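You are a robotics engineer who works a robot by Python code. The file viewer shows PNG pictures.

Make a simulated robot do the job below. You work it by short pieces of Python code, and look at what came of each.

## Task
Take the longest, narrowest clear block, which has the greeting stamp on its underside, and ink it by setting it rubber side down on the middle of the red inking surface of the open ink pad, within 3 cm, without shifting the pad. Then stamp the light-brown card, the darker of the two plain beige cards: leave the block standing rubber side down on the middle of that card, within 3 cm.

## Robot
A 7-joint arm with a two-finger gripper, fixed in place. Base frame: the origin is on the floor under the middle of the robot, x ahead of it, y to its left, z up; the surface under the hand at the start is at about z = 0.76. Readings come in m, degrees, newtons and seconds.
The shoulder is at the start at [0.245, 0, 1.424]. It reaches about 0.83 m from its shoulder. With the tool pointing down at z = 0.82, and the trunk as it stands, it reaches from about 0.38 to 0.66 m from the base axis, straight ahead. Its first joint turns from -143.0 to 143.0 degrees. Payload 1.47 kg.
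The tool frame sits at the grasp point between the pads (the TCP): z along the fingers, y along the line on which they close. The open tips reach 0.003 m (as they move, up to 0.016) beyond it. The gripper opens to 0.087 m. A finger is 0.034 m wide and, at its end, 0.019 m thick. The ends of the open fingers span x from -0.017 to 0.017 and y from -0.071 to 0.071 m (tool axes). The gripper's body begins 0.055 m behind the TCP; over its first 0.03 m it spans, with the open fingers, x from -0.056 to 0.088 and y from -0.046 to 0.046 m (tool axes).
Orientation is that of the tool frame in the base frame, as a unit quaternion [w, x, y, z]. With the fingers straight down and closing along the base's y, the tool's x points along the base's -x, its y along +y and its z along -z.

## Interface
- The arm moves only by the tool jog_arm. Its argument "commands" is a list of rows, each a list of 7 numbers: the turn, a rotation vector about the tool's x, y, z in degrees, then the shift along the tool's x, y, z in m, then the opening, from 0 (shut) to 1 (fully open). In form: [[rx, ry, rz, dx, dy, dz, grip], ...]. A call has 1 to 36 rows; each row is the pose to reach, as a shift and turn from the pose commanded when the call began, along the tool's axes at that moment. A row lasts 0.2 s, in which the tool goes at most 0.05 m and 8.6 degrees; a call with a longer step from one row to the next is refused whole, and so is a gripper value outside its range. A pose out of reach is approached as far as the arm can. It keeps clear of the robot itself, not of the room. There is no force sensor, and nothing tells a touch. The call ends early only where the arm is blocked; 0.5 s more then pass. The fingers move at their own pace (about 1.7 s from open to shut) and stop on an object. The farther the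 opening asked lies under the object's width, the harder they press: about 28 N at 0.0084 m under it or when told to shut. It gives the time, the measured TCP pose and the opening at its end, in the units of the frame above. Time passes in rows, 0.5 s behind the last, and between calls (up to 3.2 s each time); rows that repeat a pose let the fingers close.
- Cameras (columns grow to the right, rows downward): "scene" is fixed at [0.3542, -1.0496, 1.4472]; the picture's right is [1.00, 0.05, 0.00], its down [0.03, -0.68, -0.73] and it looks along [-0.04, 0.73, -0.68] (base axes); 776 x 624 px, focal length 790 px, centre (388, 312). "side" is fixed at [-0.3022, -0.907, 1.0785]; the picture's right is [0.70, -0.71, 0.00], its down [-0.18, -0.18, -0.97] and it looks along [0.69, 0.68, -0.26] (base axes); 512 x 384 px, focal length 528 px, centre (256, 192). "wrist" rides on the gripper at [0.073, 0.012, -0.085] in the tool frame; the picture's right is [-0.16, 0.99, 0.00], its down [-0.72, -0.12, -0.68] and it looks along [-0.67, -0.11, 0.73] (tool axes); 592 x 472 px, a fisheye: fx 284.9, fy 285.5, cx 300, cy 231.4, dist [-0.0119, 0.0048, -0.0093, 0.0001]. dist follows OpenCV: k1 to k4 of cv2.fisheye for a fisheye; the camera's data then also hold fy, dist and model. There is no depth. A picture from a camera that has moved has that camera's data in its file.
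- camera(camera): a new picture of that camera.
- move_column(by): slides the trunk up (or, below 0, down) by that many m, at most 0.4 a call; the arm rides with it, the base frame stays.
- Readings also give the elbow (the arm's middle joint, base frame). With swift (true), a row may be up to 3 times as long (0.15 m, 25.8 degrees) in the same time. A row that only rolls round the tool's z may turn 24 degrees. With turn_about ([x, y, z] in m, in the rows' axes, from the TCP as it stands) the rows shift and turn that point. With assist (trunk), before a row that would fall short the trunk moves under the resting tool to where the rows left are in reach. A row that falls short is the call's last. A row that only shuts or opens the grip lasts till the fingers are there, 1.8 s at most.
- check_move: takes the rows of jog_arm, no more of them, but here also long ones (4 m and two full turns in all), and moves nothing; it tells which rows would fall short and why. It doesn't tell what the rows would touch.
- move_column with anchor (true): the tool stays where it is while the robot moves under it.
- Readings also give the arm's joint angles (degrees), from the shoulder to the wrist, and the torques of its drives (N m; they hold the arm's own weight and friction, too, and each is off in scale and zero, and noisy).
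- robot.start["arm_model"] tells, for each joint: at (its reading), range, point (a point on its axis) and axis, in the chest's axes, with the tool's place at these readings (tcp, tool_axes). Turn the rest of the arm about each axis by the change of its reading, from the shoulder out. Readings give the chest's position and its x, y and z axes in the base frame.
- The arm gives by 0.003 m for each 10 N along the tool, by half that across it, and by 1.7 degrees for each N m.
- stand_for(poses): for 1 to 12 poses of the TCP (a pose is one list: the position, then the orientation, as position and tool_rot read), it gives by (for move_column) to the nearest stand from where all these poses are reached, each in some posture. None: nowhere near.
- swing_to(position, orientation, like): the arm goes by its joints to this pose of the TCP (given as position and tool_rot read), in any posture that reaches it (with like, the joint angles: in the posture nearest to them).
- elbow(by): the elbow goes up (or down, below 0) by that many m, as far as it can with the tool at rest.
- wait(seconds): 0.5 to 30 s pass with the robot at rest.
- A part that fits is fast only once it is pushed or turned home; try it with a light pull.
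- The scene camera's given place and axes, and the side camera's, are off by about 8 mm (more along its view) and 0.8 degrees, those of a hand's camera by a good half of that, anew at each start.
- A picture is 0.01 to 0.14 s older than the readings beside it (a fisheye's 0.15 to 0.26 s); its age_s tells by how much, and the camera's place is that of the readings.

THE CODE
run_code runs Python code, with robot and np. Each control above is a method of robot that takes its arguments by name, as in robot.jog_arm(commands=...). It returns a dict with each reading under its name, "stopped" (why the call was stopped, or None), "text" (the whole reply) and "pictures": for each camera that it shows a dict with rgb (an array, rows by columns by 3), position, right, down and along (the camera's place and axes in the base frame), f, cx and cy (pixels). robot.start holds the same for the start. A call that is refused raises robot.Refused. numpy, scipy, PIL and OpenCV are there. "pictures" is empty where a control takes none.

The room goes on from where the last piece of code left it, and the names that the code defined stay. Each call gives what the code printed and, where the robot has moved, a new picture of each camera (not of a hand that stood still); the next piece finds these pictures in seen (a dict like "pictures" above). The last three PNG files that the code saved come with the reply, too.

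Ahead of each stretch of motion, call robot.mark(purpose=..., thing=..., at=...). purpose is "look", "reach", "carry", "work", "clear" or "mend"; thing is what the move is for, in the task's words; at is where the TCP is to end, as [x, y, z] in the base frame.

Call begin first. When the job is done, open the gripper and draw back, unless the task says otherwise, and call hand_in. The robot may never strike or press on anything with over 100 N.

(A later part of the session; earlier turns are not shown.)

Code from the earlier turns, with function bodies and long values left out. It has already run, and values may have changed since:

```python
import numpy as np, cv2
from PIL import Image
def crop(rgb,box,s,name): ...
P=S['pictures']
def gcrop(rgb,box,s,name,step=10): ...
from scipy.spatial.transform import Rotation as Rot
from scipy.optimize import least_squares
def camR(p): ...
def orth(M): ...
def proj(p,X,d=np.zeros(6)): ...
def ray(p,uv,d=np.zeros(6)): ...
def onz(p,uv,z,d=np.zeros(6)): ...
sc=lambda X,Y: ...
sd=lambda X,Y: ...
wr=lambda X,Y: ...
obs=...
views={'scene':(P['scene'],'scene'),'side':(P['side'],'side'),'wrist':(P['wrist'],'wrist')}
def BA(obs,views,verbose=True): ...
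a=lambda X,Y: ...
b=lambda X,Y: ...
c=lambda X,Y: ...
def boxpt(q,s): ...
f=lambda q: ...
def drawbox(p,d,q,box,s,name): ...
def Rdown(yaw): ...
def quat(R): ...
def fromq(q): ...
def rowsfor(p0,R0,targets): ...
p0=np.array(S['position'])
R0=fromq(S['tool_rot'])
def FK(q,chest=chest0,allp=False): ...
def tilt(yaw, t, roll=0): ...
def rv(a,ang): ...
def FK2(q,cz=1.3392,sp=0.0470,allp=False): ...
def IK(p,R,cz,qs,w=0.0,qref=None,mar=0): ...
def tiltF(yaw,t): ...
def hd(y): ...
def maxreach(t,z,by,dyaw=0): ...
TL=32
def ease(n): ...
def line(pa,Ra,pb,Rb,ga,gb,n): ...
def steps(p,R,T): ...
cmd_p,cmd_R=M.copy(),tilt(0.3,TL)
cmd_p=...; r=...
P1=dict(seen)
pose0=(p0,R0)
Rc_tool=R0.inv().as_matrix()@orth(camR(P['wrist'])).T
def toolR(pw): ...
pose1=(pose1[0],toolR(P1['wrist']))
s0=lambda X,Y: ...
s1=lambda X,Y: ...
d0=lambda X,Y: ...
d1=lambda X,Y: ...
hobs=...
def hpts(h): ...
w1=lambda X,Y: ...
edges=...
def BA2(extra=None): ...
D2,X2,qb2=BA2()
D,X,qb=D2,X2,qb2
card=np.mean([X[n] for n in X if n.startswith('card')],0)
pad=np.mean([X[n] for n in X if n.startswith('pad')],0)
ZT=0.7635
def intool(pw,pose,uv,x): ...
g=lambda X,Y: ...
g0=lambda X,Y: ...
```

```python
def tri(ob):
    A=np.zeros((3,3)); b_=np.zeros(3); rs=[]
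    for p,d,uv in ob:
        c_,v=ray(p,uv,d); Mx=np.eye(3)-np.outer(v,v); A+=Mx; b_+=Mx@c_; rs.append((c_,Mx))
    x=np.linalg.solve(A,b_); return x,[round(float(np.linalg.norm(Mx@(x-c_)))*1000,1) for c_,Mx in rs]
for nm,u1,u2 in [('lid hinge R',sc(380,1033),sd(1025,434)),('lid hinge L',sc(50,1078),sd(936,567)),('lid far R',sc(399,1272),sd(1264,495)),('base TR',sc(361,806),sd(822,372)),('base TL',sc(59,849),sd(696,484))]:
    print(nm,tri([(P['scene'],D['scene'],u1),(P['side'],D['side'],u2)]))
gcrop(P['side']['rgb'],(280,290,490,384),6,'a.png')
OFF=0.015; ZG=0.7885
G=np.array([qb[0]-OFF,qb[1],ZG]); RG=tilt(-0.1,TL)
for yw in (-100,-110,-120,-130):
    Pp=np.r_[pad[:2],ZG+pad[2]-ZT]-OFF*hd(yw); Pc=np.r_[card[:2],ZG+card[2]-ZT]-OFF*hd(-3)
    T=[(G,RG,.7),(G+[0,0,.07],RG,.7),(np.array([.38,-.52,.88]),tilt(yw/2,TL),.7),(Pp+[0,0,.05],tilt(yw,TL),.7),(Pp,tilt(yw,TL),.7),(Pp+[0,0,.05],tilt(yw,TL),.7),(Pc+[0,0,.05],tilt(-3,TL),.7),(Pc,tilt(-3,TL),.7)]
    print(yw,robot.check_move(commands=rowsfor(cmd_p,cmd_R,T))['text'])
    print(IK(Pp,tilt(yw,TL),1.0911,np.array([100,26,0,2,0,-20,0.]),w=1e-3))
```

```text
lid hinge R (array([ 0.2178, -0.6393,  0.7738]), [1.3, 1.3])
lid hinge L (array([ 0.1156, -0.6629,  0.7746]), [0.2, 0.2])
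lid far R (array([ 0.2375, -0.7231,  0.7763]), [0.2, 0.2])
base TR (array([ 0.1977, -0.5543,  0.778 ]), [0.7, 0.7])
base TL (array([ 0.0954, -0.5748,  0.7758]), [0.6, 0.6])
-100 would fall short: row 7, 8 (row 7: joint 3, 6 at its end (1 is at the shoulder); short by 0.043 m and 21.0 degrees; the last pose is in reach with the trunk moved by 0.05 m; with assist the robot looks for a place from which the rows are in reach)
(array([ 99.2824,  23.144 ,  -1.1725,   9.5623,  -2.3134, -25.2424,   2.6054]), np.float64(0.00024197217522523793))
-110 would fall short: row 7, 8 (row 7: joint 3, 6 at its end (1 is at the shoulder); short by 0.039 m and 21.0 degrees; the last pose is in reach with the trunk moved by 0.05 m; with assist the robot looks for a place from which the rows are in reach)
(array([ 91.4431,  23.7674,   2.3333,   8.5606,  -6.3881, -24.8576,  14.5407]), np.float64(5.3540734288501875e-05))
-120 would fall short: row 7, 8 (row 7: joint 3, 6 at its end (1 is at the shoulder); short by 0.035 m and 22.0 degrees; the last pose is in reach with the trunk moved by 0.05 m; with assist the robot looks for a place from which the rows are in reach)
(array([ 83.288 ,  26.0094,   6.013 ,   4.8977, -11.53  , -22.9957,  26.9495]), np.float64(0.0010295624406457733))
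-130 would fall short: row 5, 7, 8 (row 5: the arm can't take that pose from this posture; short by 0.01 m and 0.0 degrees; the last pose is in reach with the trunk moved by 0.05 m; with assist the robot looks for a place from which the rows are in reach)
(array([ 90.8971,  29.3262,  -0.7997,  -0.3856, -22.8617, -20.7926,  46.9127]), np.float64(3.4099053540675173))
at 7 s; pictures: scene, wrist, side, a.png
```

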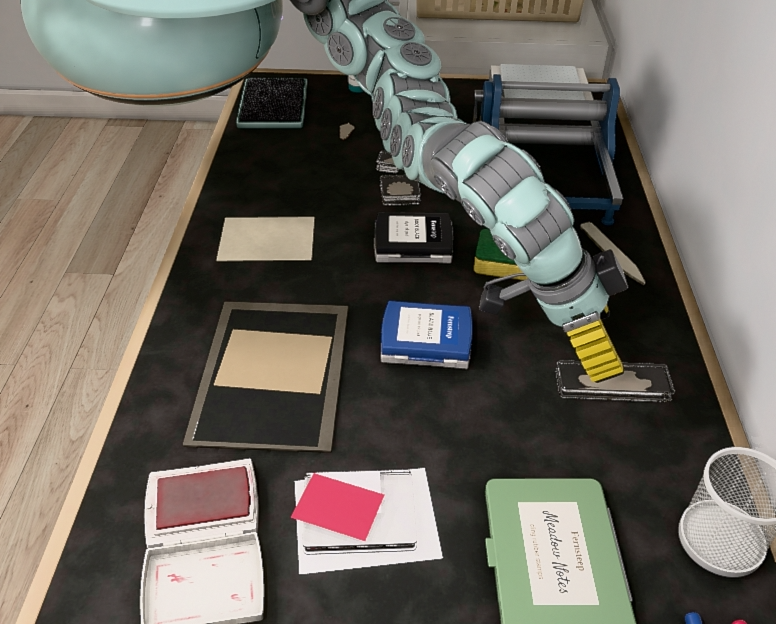

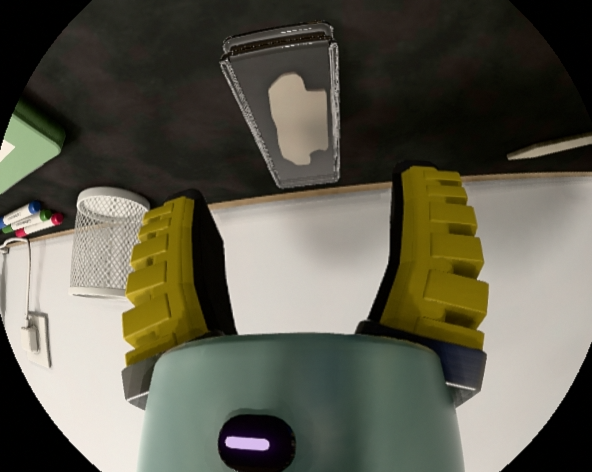

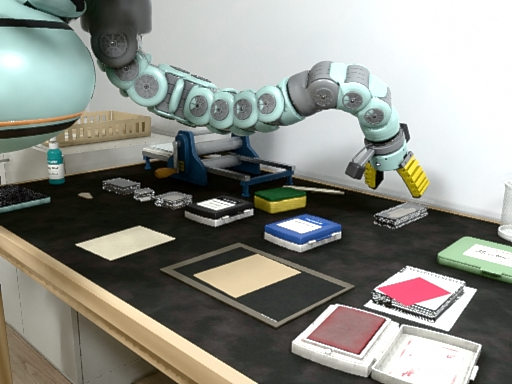

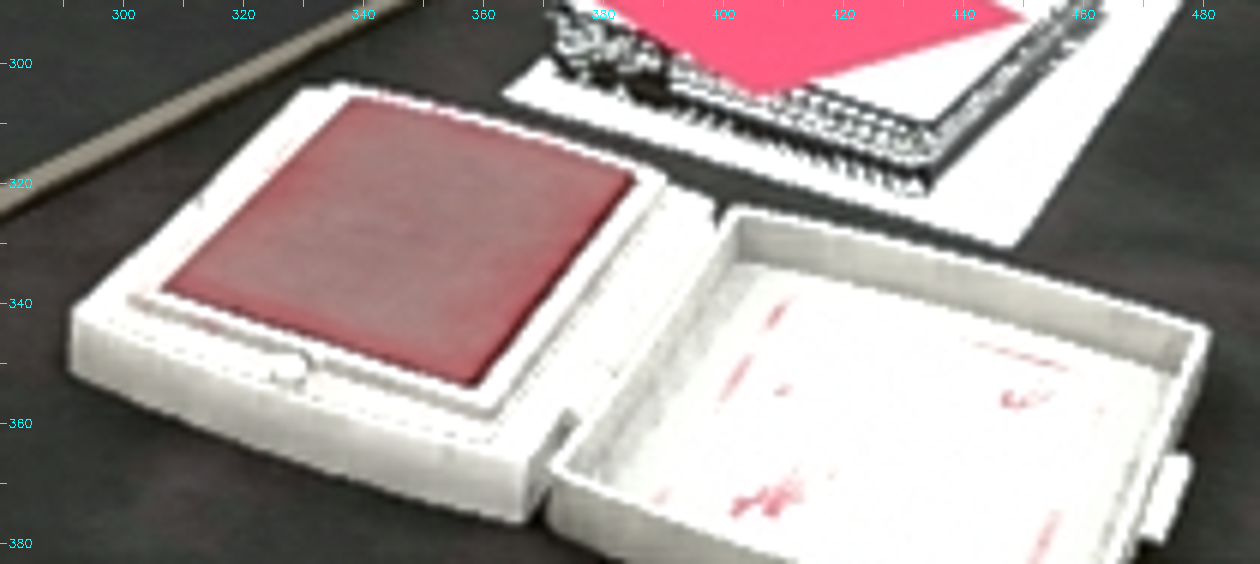

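```python
def here(r): return np.array(r['position'])
def go(T,**k):
    global r,cmd_p,cmd_R
    rows=rowsfor(cmd_p,cmd_R,T); r=robot.jog_arm(commands=rows,**k); print(r['text']); cmd_p,cmd_R=np.array(T[-1][0]),T[-1][1]; return r
cmd_p=here(r)
robot.mark(purpose="reach",thing="longest, narrowest clear block",at=G.tolist())
T=line(cmd_p,cmd_R,G,RG,.72,.72,5)
go(T)
```

```text
time_s: 8.0
position: [0.589, -0.4174, 0.787]
tool_rot: [0.274, -0.001, 0.962, -0.002]
grip_width: 0.0652
joint angles: [39.0, 22.9, 16.7, 7.8, 40.9, -29.9, -64.7]
joint torques: [-0.21, 12.79, 1.18, 3.56, 1.09, 0.26, -0.02]
elbow: [0.4021, -0.274, 0.9632]
joints allow a turn about the tool's z of: [250.0, -110.0]
trunk travel left (down, up): [-0.464, 0.776]
chest position: [-0.0007, -0.0005, 1.091]
chest axes: [[1.0, 0.0, -0.0001], [0.0, 1.0, 0.0001], [0.0001, -0.0001, 1.0]]
at 8 s; pictures: scene, wrist, side
```

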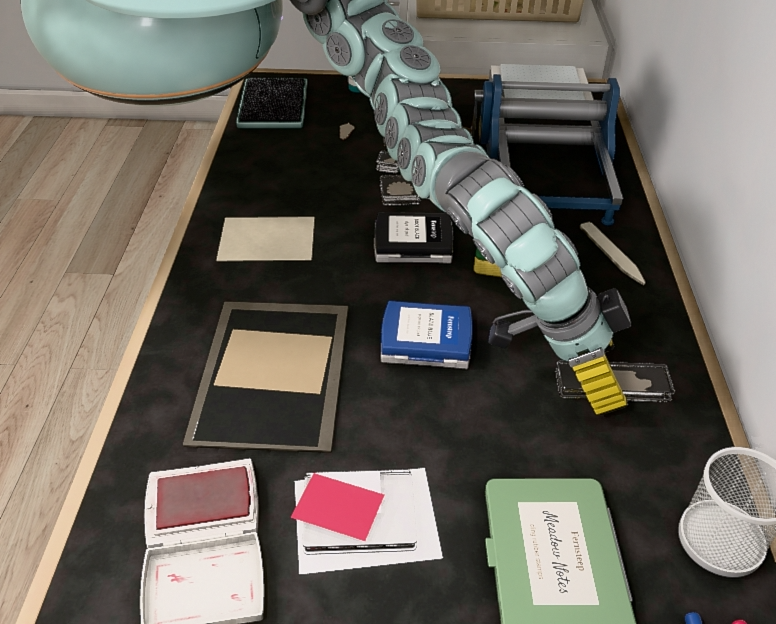

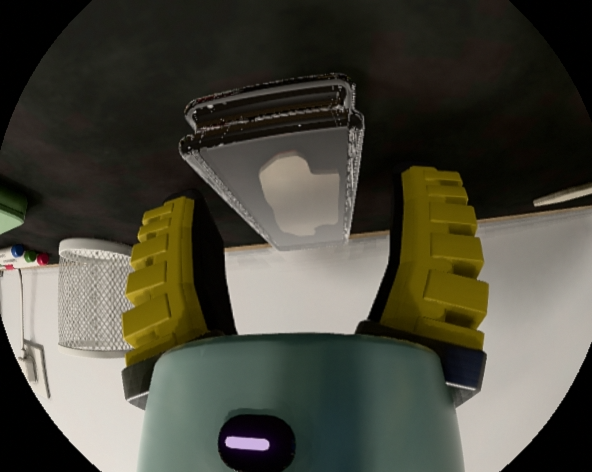

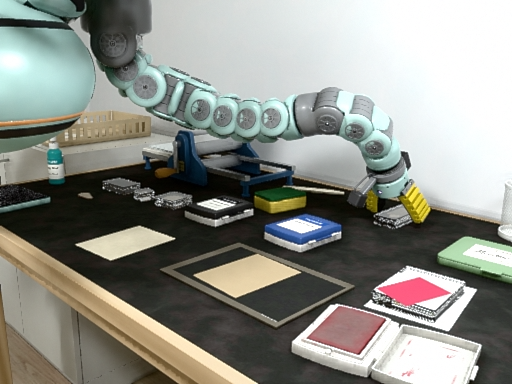

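```python
P2=dict(seen); pose2=(here(r),toolR(P2['wrist'])); print(P2['wrist']['position'], pose2[0]+pose2[1].apply([.073,.012,-.085]))
drawbox(P2['wrist'],D['wrist'],qb,(160,55,440,265),5,'a.png')
im=(255*(P2['wrist']['rgb']/255.)**0.55).astype(np.uint8); gcrop(im,(160,55,440,265),5,'b.png')
im=(255*(P2['side']['rgb']/255.)**0.6).astype(np.uint8); gcrop(im,(340,160,445,240),10,'c.png')
```

```text
[ 0.4834 -0.4055  0.8199] [ 0.4822 -0.4055  0.8209]
at 8 s; pictures: a.png, b.png, c.png
```

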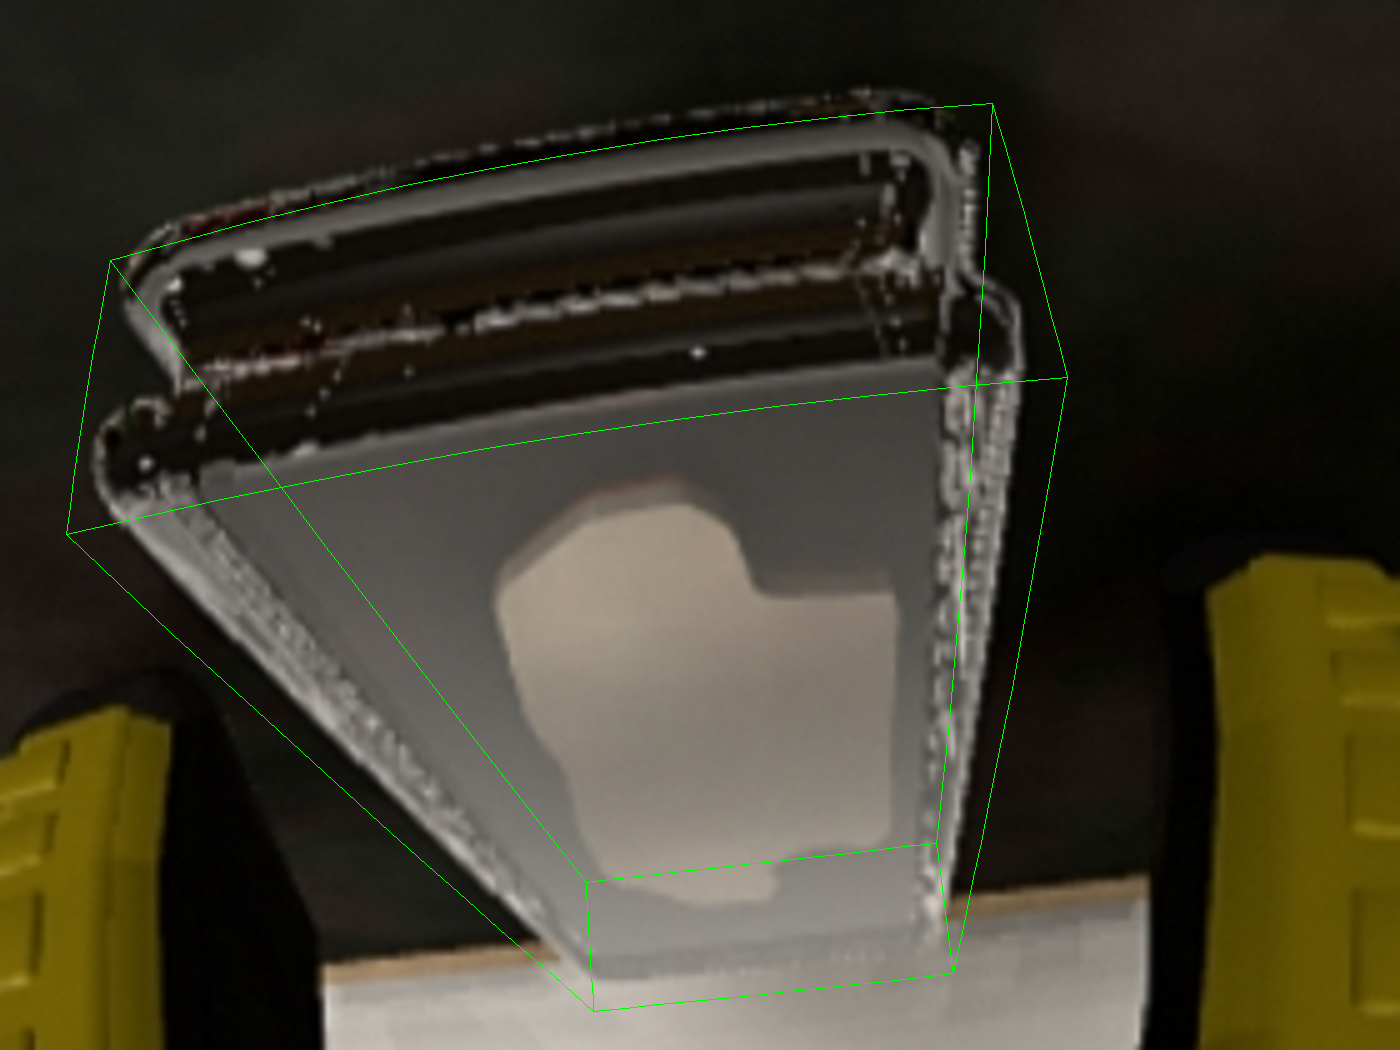

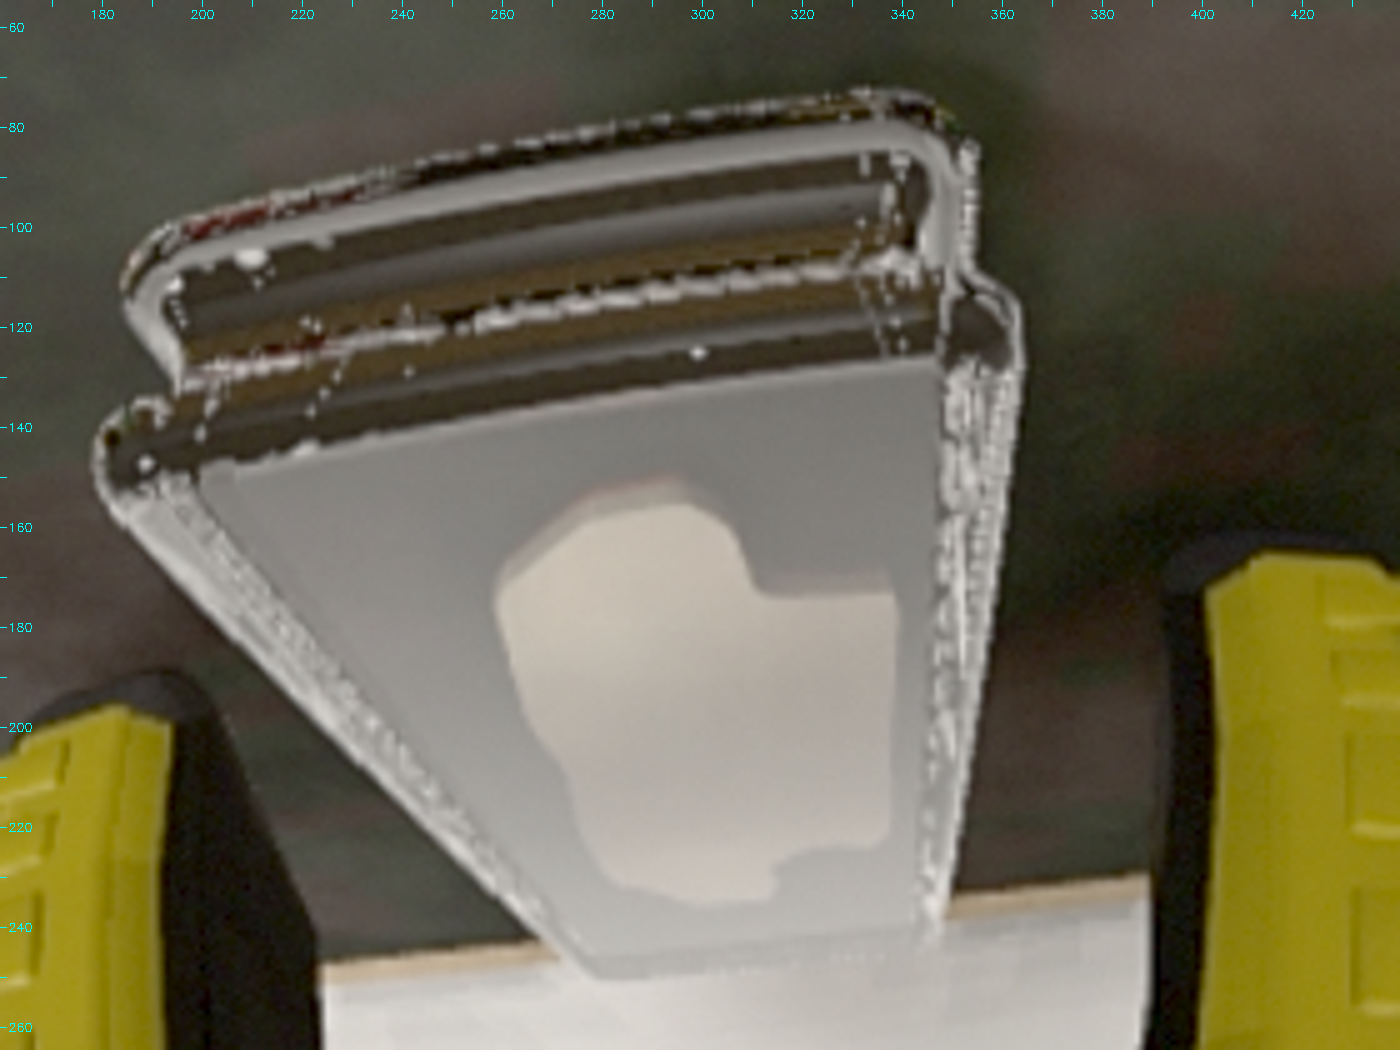

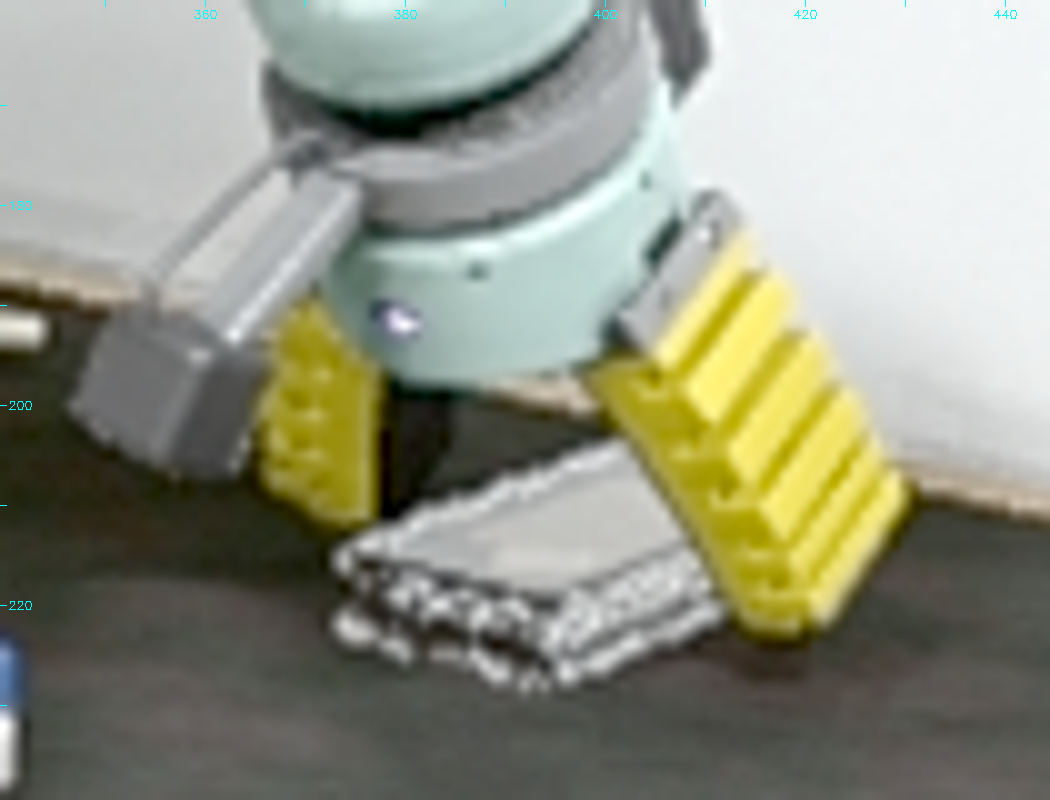

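```python
views['wrist2']=(P2['wrist'],'wrist'); w2=lambda X,Y:(160+X/5,55+Y/5)
edges+=[('wrist2','x',-1,0,[w2(250,200),w2(450,152),w2(650,115),w2(830,93)]),('wrist2','y',-1,1,[w2(180,580),w2(300,695),w2(420,815),w2(520,912)]),
('wrist2','y',1,1,[w2(1013,470),w2(996,600),w2(977,740),w2(955,870)]),('wrist2','x',1,1,[w2(640,978),w2(760,970),w2(880,957)])]
d2=lambda X,Y:(340+X/10,160+Y/10)
hobs+=[('A','side',pose2,d2(647,179)),('B','side',pose2,d2(478,270)),('L','side',pose2,d2(394,320))]
obs['bone']['wrist2']=(533.5,203.5)
D3,X3,qb3=BA2()
for c_ in D3: print(c_,np.round(D3[c_][:3]*1000,1),np.round(np.degrees(D3[c_][3:]),2))
for g in ('cream','pap','card','pad'): print(g,np.mean([X3[n] for n in X3 if n.startswith(g)],0))
```

```text
A scene [0.7 0. ]
A scene [ 0.1 -0.5]
A side [0.2 0.5]
A side [-0.2 -0.4]
B side [0.3 0.5]
B side [ 0.2 -0. ]
B scene [-0.   0.2]
B scene [0.1 0.2]
C scene [ 0.5 -0.2]
C scene [-0.2 -1. ]
L side [-0.  -0.2]
L side [-0.7 -1.1]
L wrist [-1.3 -2. ]
H1 scene [-0.2  2.7]
H2 scene [-0.3  2.3]
H1 scene [-1.5 -0.2]
H2 scene [-0.9 -0.5]
H1 side [-0.1 -1.1]
H2 side [ 0.  -0.3]
A side [ 0.2 -0.2]
B side [0.3 0.2]
L side [-0. -1.]
wrist1 x -1 0 [-2.3 -1.9 -1.3 -1.5]
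wrist1 y -1 1 [-0.2  0.8  1.2  0.5]
wrist1 y 1 1 [2.1 1.4 2.  0.6]
wrist1 x 1 1 [1.9 2.1 1.5]
scene y 1 1 [-0.   0.3  0.2  0.2]
scene y -1 0 [-1.3 -1.1 -1.1]
scene x -1 0 [0.7 0.6]
scene x 1 1 [-1.  -1.1]
side y 1 1 [0.5 0.6 0.7]
side y -1 0 [-0.1 -0.1 -0.2]
side x -1 0 [0.4 0. ]
wrist y -1 1 [ 0.1  0.1 -0.1]
wrist x 1 1 [0.1 0.1]
wrist x -1 0 [-0.1 -0.4]
wrist y 1 0 [-0.4  0. ]
wrist2 x -1 0 [0.5 0.8 0.9 0.6]
wrist2 y -1 1 [ 0.6 -0.4 -0.3 -0.7]
wrist2 y 1 1 [-0.2 -0.5 -0.6 -2. ]
wrist2 x 1 1 [-1.2 -0.3 -0.4]
cost 58.85625143764831 hand [ 0.0359 -0.0912  1.0245  0.0343 -0.0803  0.0094 -0.0409 -0.0716]
block [0.6069, -0.4181, 0.0027, 0.1311, 0.0481, 0.763, 0.7804] [1.4 0.5 4.  1.8 0.5 1.9 1.5]
scene [ -0.1   2.4 -20.3] [-0.75 -0.93  0.2 ]
side [ 2.1 -5.1 -5.1] [ 0.26 -0.17  0.56]
wrist [0.3 1.8 5.1] [-0.38 -0.07  0.34]
cream [ 0.1504 -0.1499  0.7616]
pap [ 0.3234 -0.6129  0.7618]
card [ 0.1992 -0.4001  0.7665]
pad [ 0.1573 -0.6068  0.7783]
at 8 s; pictures: none, as the robot has not moved
```

```python
GC=0.38
go([(cmd_p,cmd_R,GC)])
```

```text
time_s: 9.2
position: [0.5893, -0.4163, 0.7883]
tool_rot: [0.274, -0.001, 0.962, -0.002]
grip_width: 0.0433
joint angles: [38.9, 22.9, 16.8, 7.9, 41.0, -30.0, -64.6]
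joint torques: [-0.23, 11.3, 0.33, 2.56, 1.03, 0.36, 0.03]
elbow: [0.4021, -0.274, 0.9632]
joints allow a turn about the tool's z of: [250.0, -110.0]
trunk travel left (down, up): [-0.464, 0.776]
chest position: [-0.0007, -0.0006, 1.0911]
chest axes: [[1.0, 0.0, -0.0001], [0.0, 1.0, -0.0001], [0.0001, 0.0001, 1.0]]
at 9 s; pictures: scene, wrist, side
```

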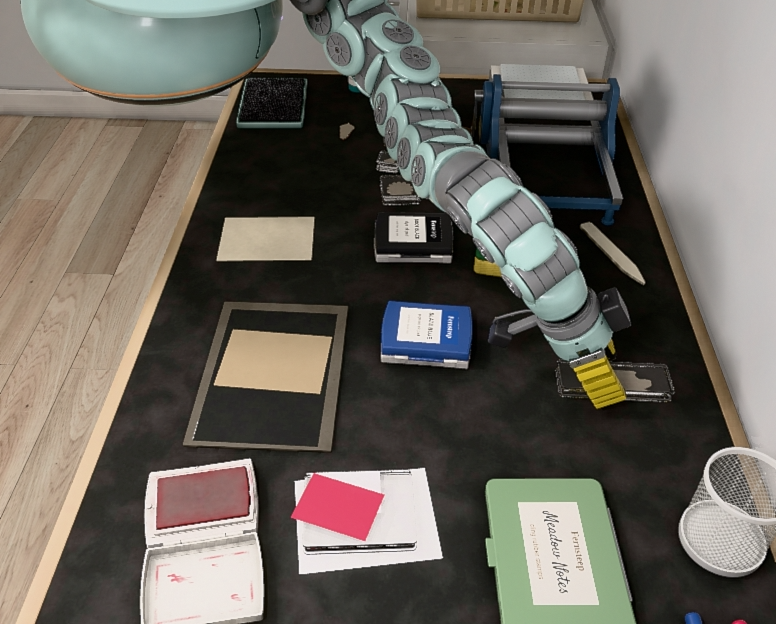

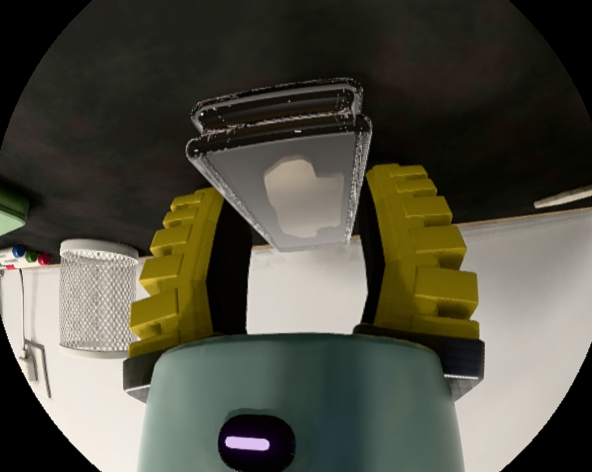

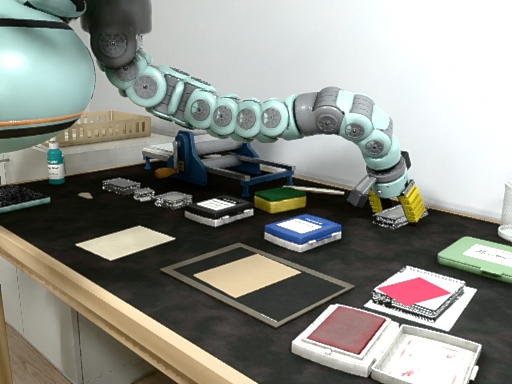

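```python
P3=dict(seen); pose3=(here(r),toolR(P3['wrist'])); rg=r
gam=lambda im,g=0.55:(255*(im/255.)**g).astype(np.uint8)
gcrop(gam(P3['wrist']['rgb']),(160,55,440,265),5,'a.png')
A_=np.vstack([gam(P2['side']['rgb'])[190:235,365:440],gam(P3['side']['rgb'])[190:235,365:440]]); Image.fromarray(A_).resize((900,1080),Image.BICUBIC).save('b.png')
A_=np.vstack([gam(P2['scene']['rgb'])[350:420,545:685],gam(P3['scene']['rgb'])[350:420,545:685]]); Image.fromarray(A_).resize((980,980),Image.BICUBIC).save('c.png')
print('pen holder base',onz(P['scene'],(725,538),.762,D['scene']), tri([(P['scene'],D['scene'],(703,485)),(P['side'],D['side'],(505,183))]))
```

```text
pen holder base [ 0.6841 -0.6149  0.762 ] (array([ 0.6346, -0.6042,  0.8588]), [14.8, 14.8])
at 9 s; pictures: a.png, b.png, c.png
```

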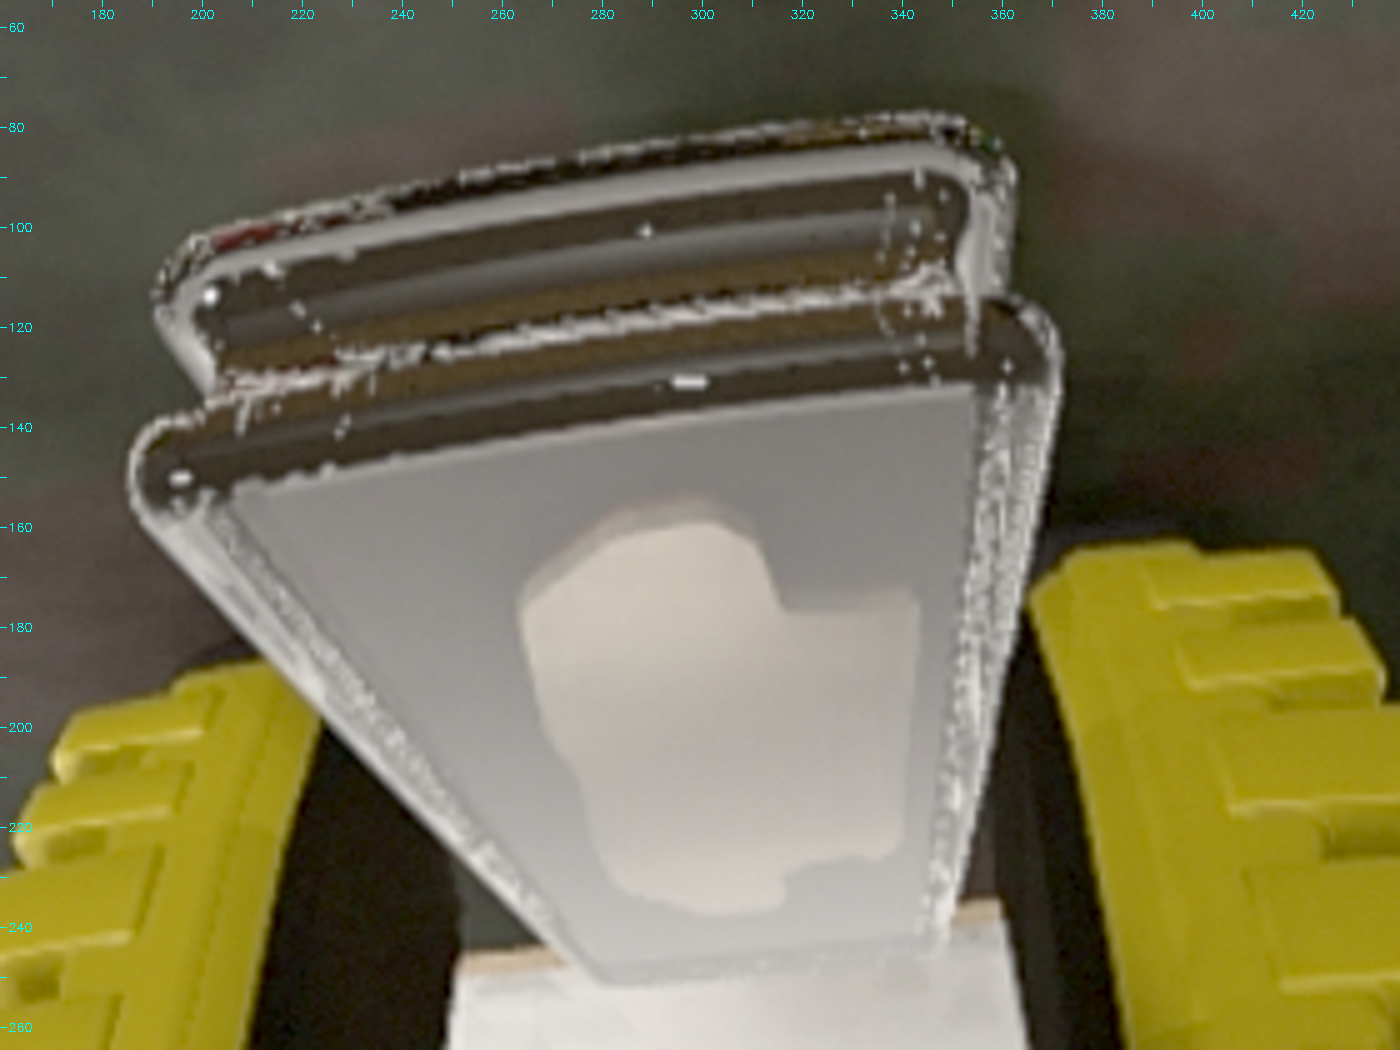

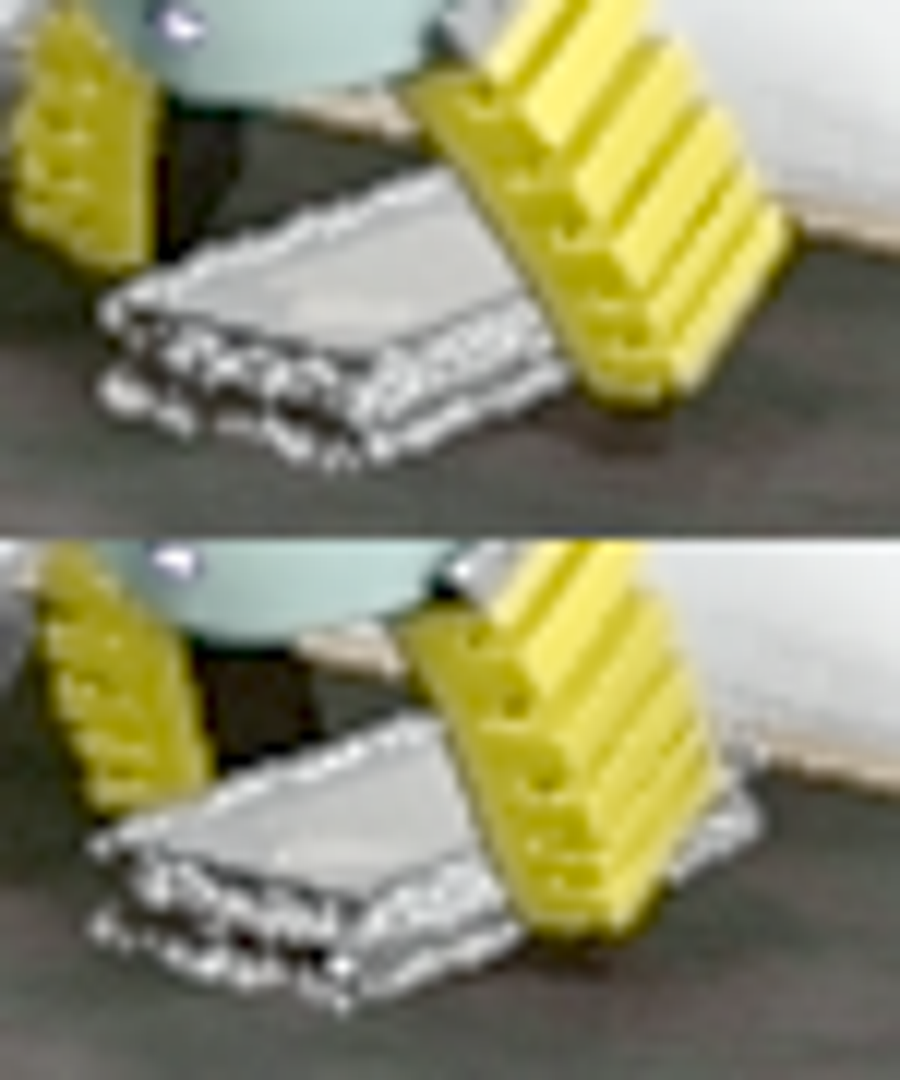

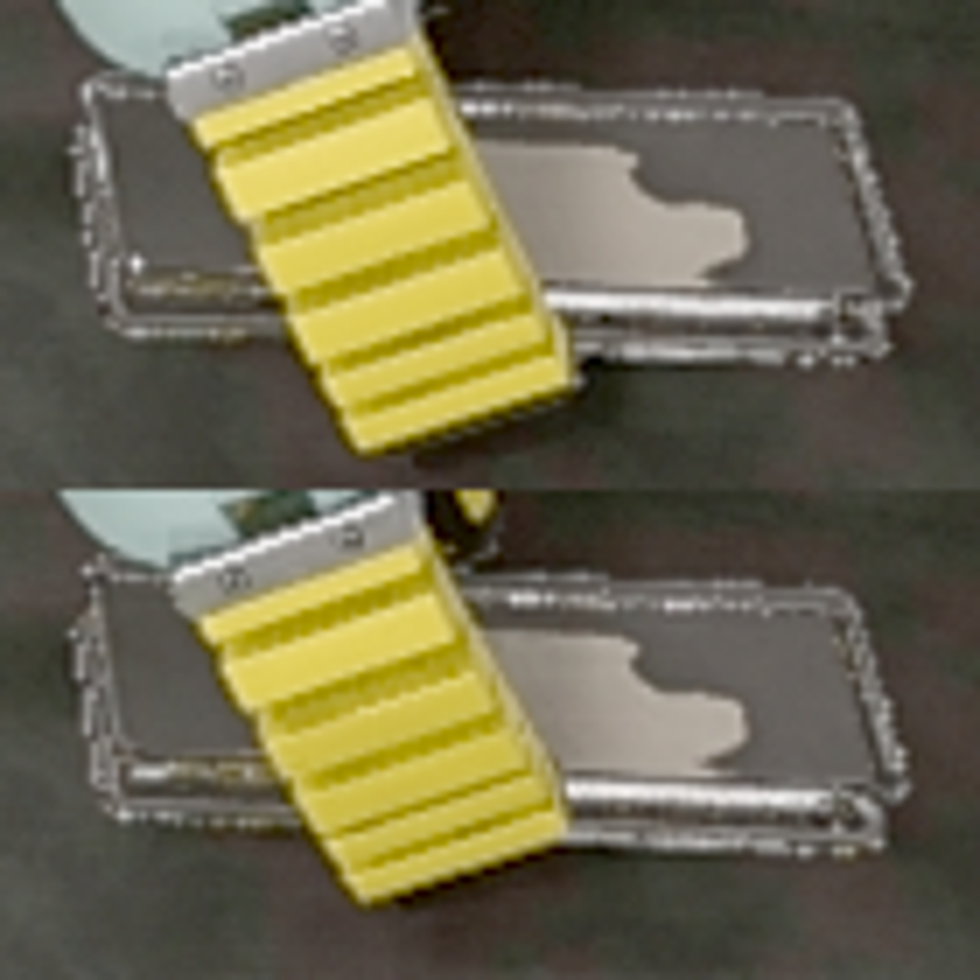

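```python
D,X=D3,X3
pad=(np.mean([X2[n] for n in X2 if n.startswith('pad')],0)+np.mean([X3[n] for n in X3 if n.startswith('pad')],0))/2
card=(np.mean([X2[n] for n in X2 if n.startswith('card')],0)+np.mean([X3[n] for n in X3 if n.startswith('card')],0))/2
ZT=0.7626; OFF=0.016; YP=-112
print(pad,card)
Pp=np.r_[pad[:2],ZG+pad[2]-ZT]-OFF*hd(YP)
SH=np.array([.2445,0])
def sm(x): x=np.clip(x,0,1); return x*x*(3-2*x)
def arc(pa,ya,pb,yb,ztop,n,g,lead=2,tail=0):
    ra,rb=np.linalg.norm(pa[:2]-SH),np.linalg.norm(pb[:2]-SH); aa,ab=[np.arctan2(p[1]-SH[1],p[0]-SH[0]) for p in (pa,pb)]
    T=[]; m=n-lead-tail
    for i in range(1,n+1):
        u=np.clip((i-lead)/m,0,1); s=0.65*sm(u)+0.35*u
        z=pa[2]+(ztop-pa[2])*sm(i/(lead+4.))+(pb[2]-ztop)*sm((i-(n-6))/6)
        r_=ra+(rb-ra)*s; an=aa+(ab-aa)*s
        T.append((np.array([SH[0]+r_*np.cos(an),SH[1]+r_*np.sin(an),z]),tilt(ya+(yb-ya)*s,TL),g))
    return T
Tc=arc(cmd_p,-0.1,Pp+[0,0,.03],YP,0.85,21,GC)
print(steps(cmd_p,cmd_R,Tc))
q=np.array(r['joint angles'])
for p_,R_,g in Tc:
    h=R_.apply([0,0,1]); h[2]=0; h/=np.linalg.norm(h); far=p_+h*.082
    q,e=IK(p_,R_,1.0911,q,w=0.01); pts=FK2(q,1.0911,allp=True)[2]
    print(p_,round(np.linalg.norm(far[:2]-[.684,-.615])-.05-.025,3),np.round(q,0),round(e,1),pts[:13,2].min().round(3))
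print(robot.check_move(commands=rowsfor(cmd_p,cmd_R,Tc+[(Pp-[0,0,.003],tilt(YP,TL),GC)]))['text'])
```

```text
[ 0.1576 -0.6054  0.779 ] [ 0.1996 -0.3995  0.7674]
[0.033  7.7983]
[ 0.5895 -0.4175  0.7931] 0.123 [ 40.  23.  16.   8.  40. -30. -65.] 0.0 0.962
[ 0.5895 -0.4175  0.8044] 0.123 [ 39.  24.  17.   8.  41. -31. -64.] 0.0 0.966
[ 0.5821 -0.4252  0.8193] 0.112 [ 38.  24.  18.   8.  41. -31. -61.] 0.0 0.971
[ 0.5713 -0.4358  0.8341] 0.098 [ 38.  24.  20.   9.  41. -32. -58.] 0.0 0.975
[ 0.5574 -0.4487  0.8454] 0.082 [ 38.  25.  21.   9.  40. -32. -55.] 0.0 0.979
[ 0.5403 -0.4633  0.85  ] 0.069 [ 38.  25.  22.   9.  40. -32. -52.] 0.0 0.98
[ 0.5202 -0.479   0.85  ] 0.061 [ 38.  24.  23.   9.  39. -31. -49.] 0.0 0.98
[ 0.4974 -0.4951  0.85  ] 0.065 [ 39.  24.  24.   9.  38. -31. -45.] 0.0 0.98
[ 0.4721 -0.5111  0.85  ] 0.081 [ 40.  24.  25.   9.  36. -30. -41.] 0.0 0.98
[ 0.4446 -0.5265  0.85  ] 0.109 [ 41.  24.  25.   9.  34. -29. -37.] 0.0 0.981
[ 0.4153 -0.5406  0.85  ] 0.144 [ 42.  25.  26.   8.  32. -28. -32.] 0.0 0.982
[ 0.3848 -0.5532  0.85  ] 0.183 [ 44.  25.  26.   8.  29. -28. -28.] 0.0 0.984
[ 0.3537 -0.564   0.85  ] 0.225 [ 46.  25.  25.   8.  25. -27. -23.] 0.0 0.986
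[ 0.3226 -0.5729  0.85  ] 0.267 [ 49.  25.  25.   7.  21. -26. -18.] 0.0 0.989
[ 0.2922 -0.5797  0.85  ] 0.309 [ 52.  26.  24.   7.  17. -26. -13.] 0.0 0.992
[ 0.2632 -0.5847  0.8489] 0.348 [ 55.  26.  23.   6.  13. -25.  -8.] 0.0 0.995
[ 0.2364 -0.588   0.8461] 0.384 [ 59.  27.  21.   6.   9. -25.  -4.] 0.0 0.997
[ 0.2123 -0.5898  0.8424] 0.415 [ 62.  27.  20.   5.   6. -24.   1.] 0.0 0.999
[ 0.1918 -0.5906  0.8388] 0.442 [ 66.  27.  18.   5.   3. -24.   5.] 0.0 1.0
[ 0.1753 -0.5907  0.836 ] 0.463 [ 69.  27.  17.   4.   0. -23.   8.] 0.0 1.002
[ 0.1636 -0.5906  0.8349] 0.479 [ 71.  28.  16.   4.  -2. -23.  11.] 0.0 1.004
every row is in reach
at 9 s; pictures: scene, wrist, side
```

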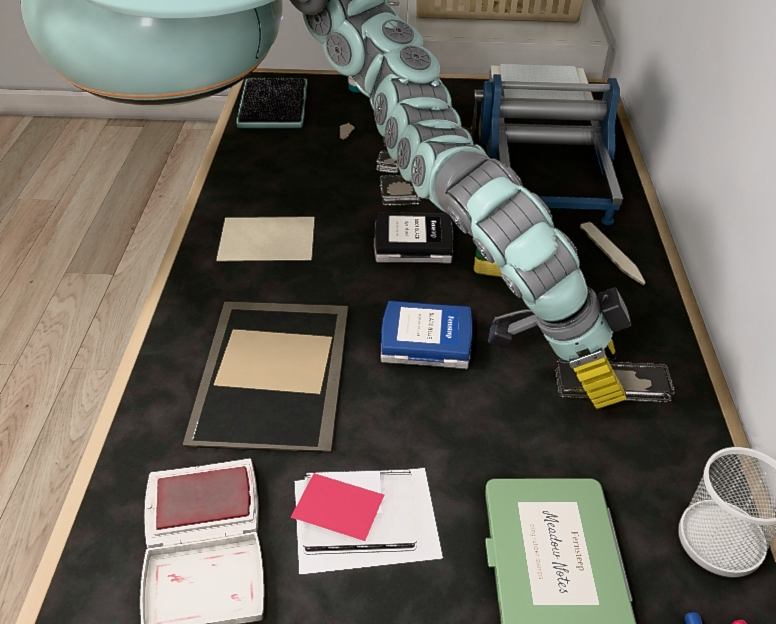

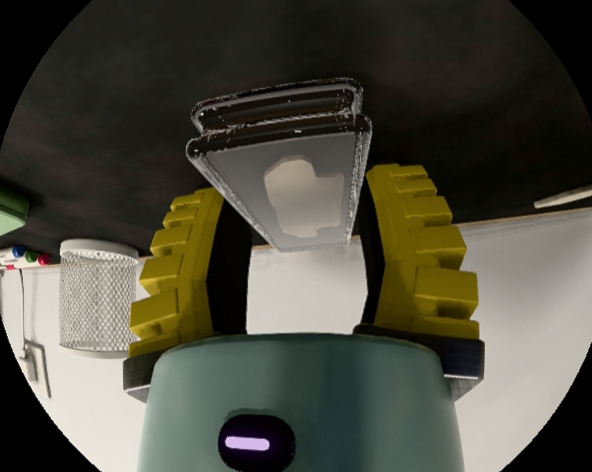

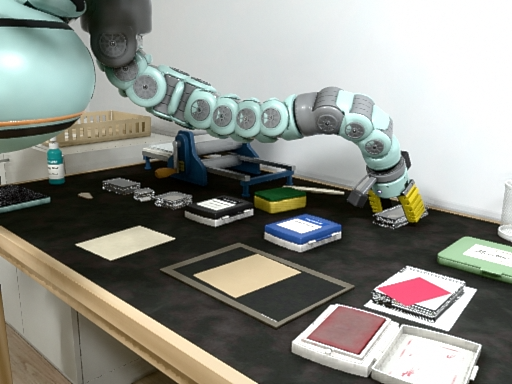

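```python
robot.mark(purpose="carry",thing="clear block to the red inking surface of the open ink pad",at=Pp.tolist())
go(Tc[:4])
P4=dict(camera_=None); pw=robot.camera(camera='wrist')['pictures']['wrist']
A_=np.hstack([gam(P3['wrist']['rgb'])[60:270,170:400],gam(pw['rgb'])[60:270,170:400]]); Image.fromarray(A_).resize((1380,630),Image.BICUBIC).save('a.png')
```

```text
time_s: 10.5
position: [0.5718, -0.4388, 0.8314]
tool_rot: [0.275, 0.054, 0.96, -0.014]
grip_width: 0.0426
joint angles: [37.6, 24.6, 19.6, 8.1, 39.8, -31.5, -59.5]
joint torques: [-0.13, 14.53, 0.96, 4.93, 1.15, 0.73, 0.04]
elbow: [0.3955, -0.2797, 0.9882]
joints allow a turn about the tool's z of: [250.0, -120.0]
trunk travel left (down, up): [-0.464, 0.776]
chest position: [-0.0007, -0.0003, 1.091]
chest axes: [[1.0, 0.0, -0.0001], [0.0, 1.0, 0.0003], [0.0001, -0.0003, 1.0]]
at 11 s; pictures: scene, wrist, side, a.png
```

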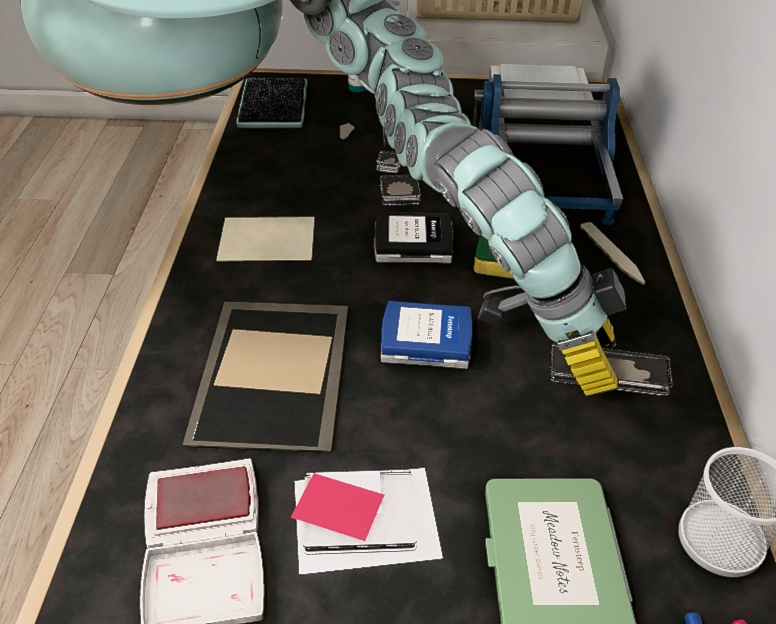

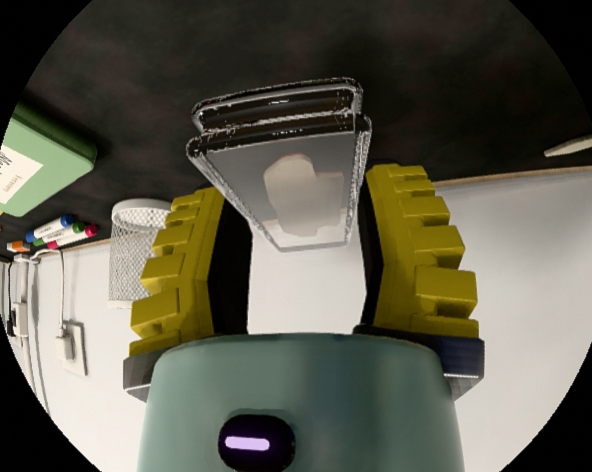

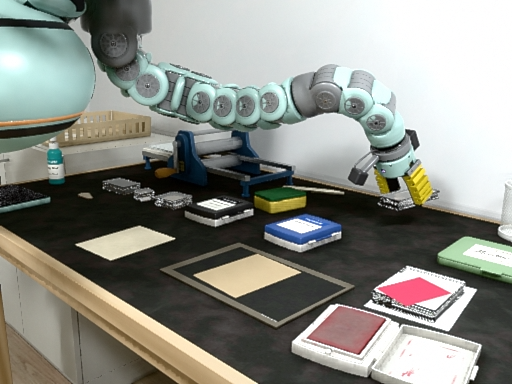

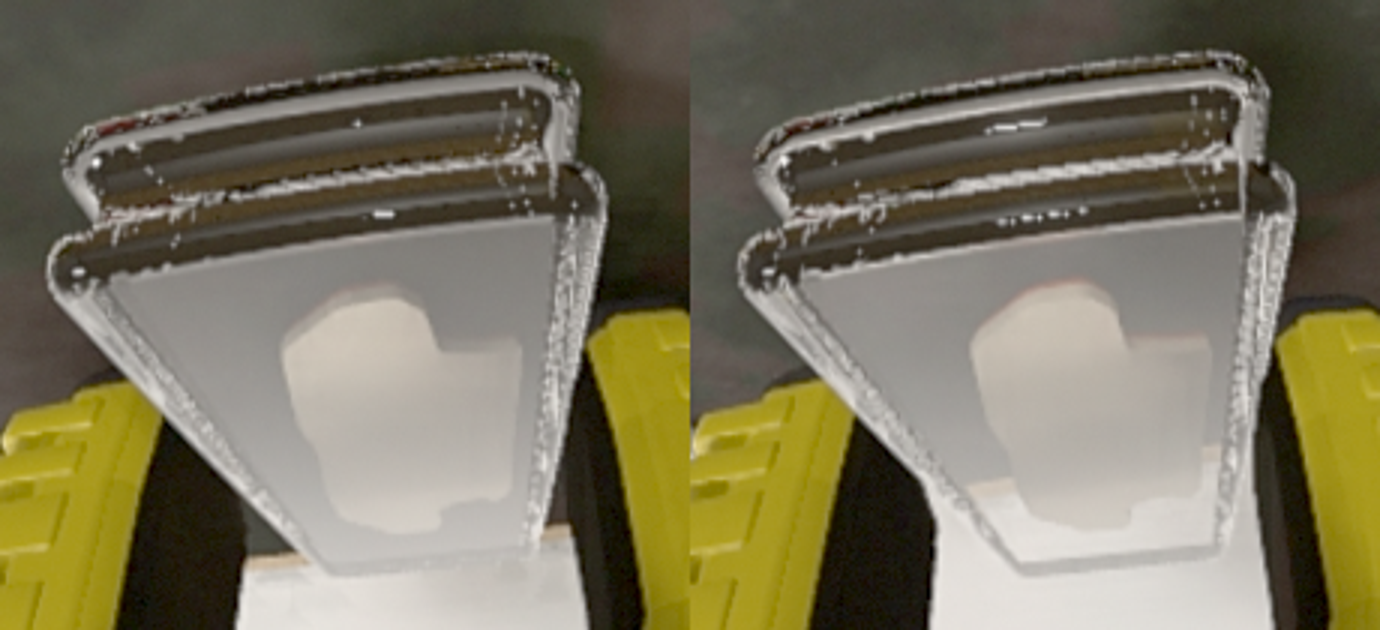

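```python
go(Tc[4:])
print(cmd_p)
```

```text
time_s: 14.4
position: [0.1629, -0.5908, 0.8342]
tool_rot: [0.154, 0.797, 0.538, -0.226]
grip_width: 0.0426
joint angles: [67.1, 29.6, 18.5, 1.2, -4.0, -20.8, 8.9]
joint torques: [0.2, 14.37, -0.05, 5.89, -0.17, 1.17, 0.01]
elbow: [0.2454, -0.3295, 1.0283]
joints allow a turn about the tool's z of: [160.0, -190.0]
trunk travel left (down, up): [-0.464, 0.776]
chest position: [-0.0006, -0.0004, 1.091]
chest axes: [[1.0, 0.0, 0.0], [0.0, 1.0, 0.0001], [0.0, -0.0001, 1.0]]
[ 0.1636 -0.5906  0.8349]
at 14 s; pictures: scene, wrist, side
```

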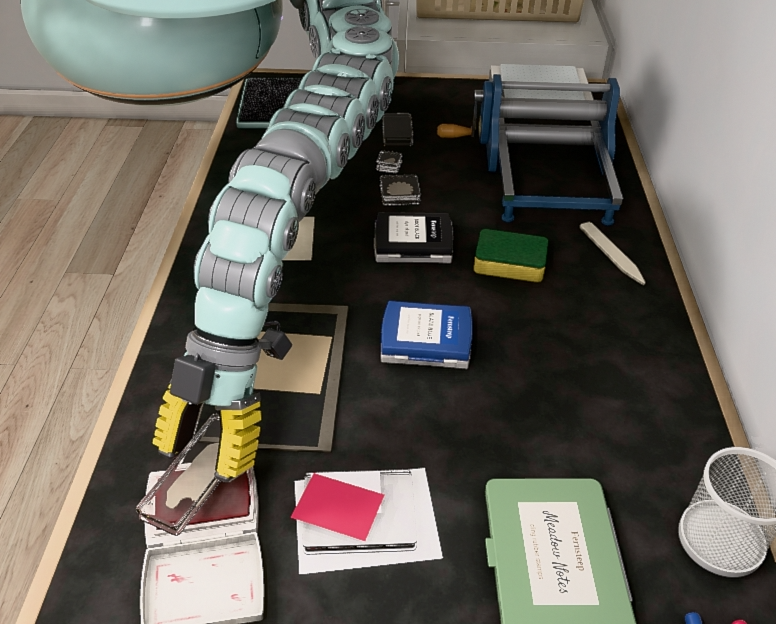

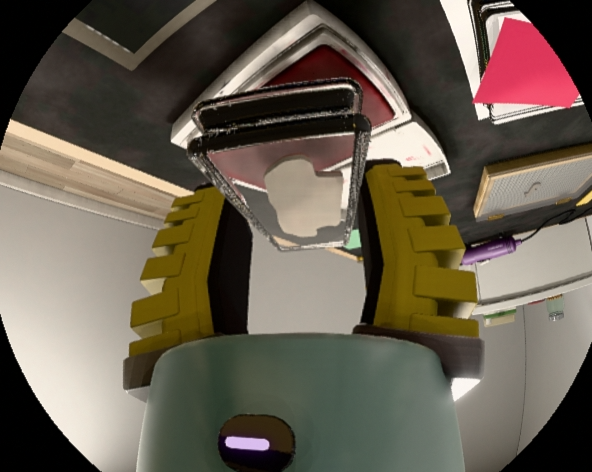

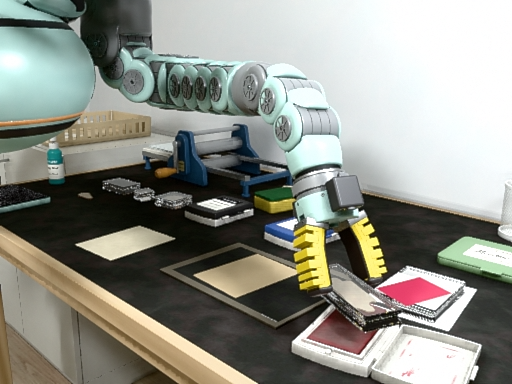

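```python
P5=dict(seen); pose5=(here(r),toolR(P5['wrist'])); r5=r
print((pose5[1].inv()*cmd_R).as_rotvec(degrees=True))
def overlay(p,d,box,s,name,polys,g=0.7):
    x0,y0,x1,y1=box
    im=np.array(Image.fromarray(gam(p['rgb'],g)[y0:y1,x0:x1]).resize(((x1-x0)*s,(y1-y0)*s),Image.BICUBIC)).copy()
    for pts,col in polys:
        pts=np.array(pts); L=np.vstack([np.linspace(pts[i],pts[(i+1)%len(pts)],10) for i in range(len(pts))])
        cv2.polylines(im,[((proj(p,L,d)-[x0,y0])*s).astype(np.int32)],False,col,1)
    Image.fromarray(im).save(name)
cs=[(-1,-1),(1,-1),(1,1),(-1,1)]
def held(pose):
    return [([pose[0]+pose[1].apply(pose3[1].inv().apply(boxpt(qb3,(*c_,t))-pose3[0])) for c_ in cs],(0,255,0)) for t in (0,1)]
padp=([X['pad'+k] for k in('TL','TR','BR','BL')],(0,255,255)); pinkp=([X['pink'+k] for k in 'TRBL'],(0,255,255)); matp=([X['mat'+k] for k in('TL','TR','BR','BL')],(0,255,255))
overlay(P5['side'],D['side'],(280,240,430,375),7,'a.png',held(pose5)+[padp])
overlay(P5['scene'],D['scene'],(125,385,285,560),6,'b.png',held(pose5)+[padp])
overlay(P5['wrist'],D['wrist'],(40,0,592,260),2,'c.png',[padp,pinkp,matp])
```

```text
[ 0.0461 -0.1774 -0.0461]
at 14 s; pictures: a.png, b.png, c.png
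```

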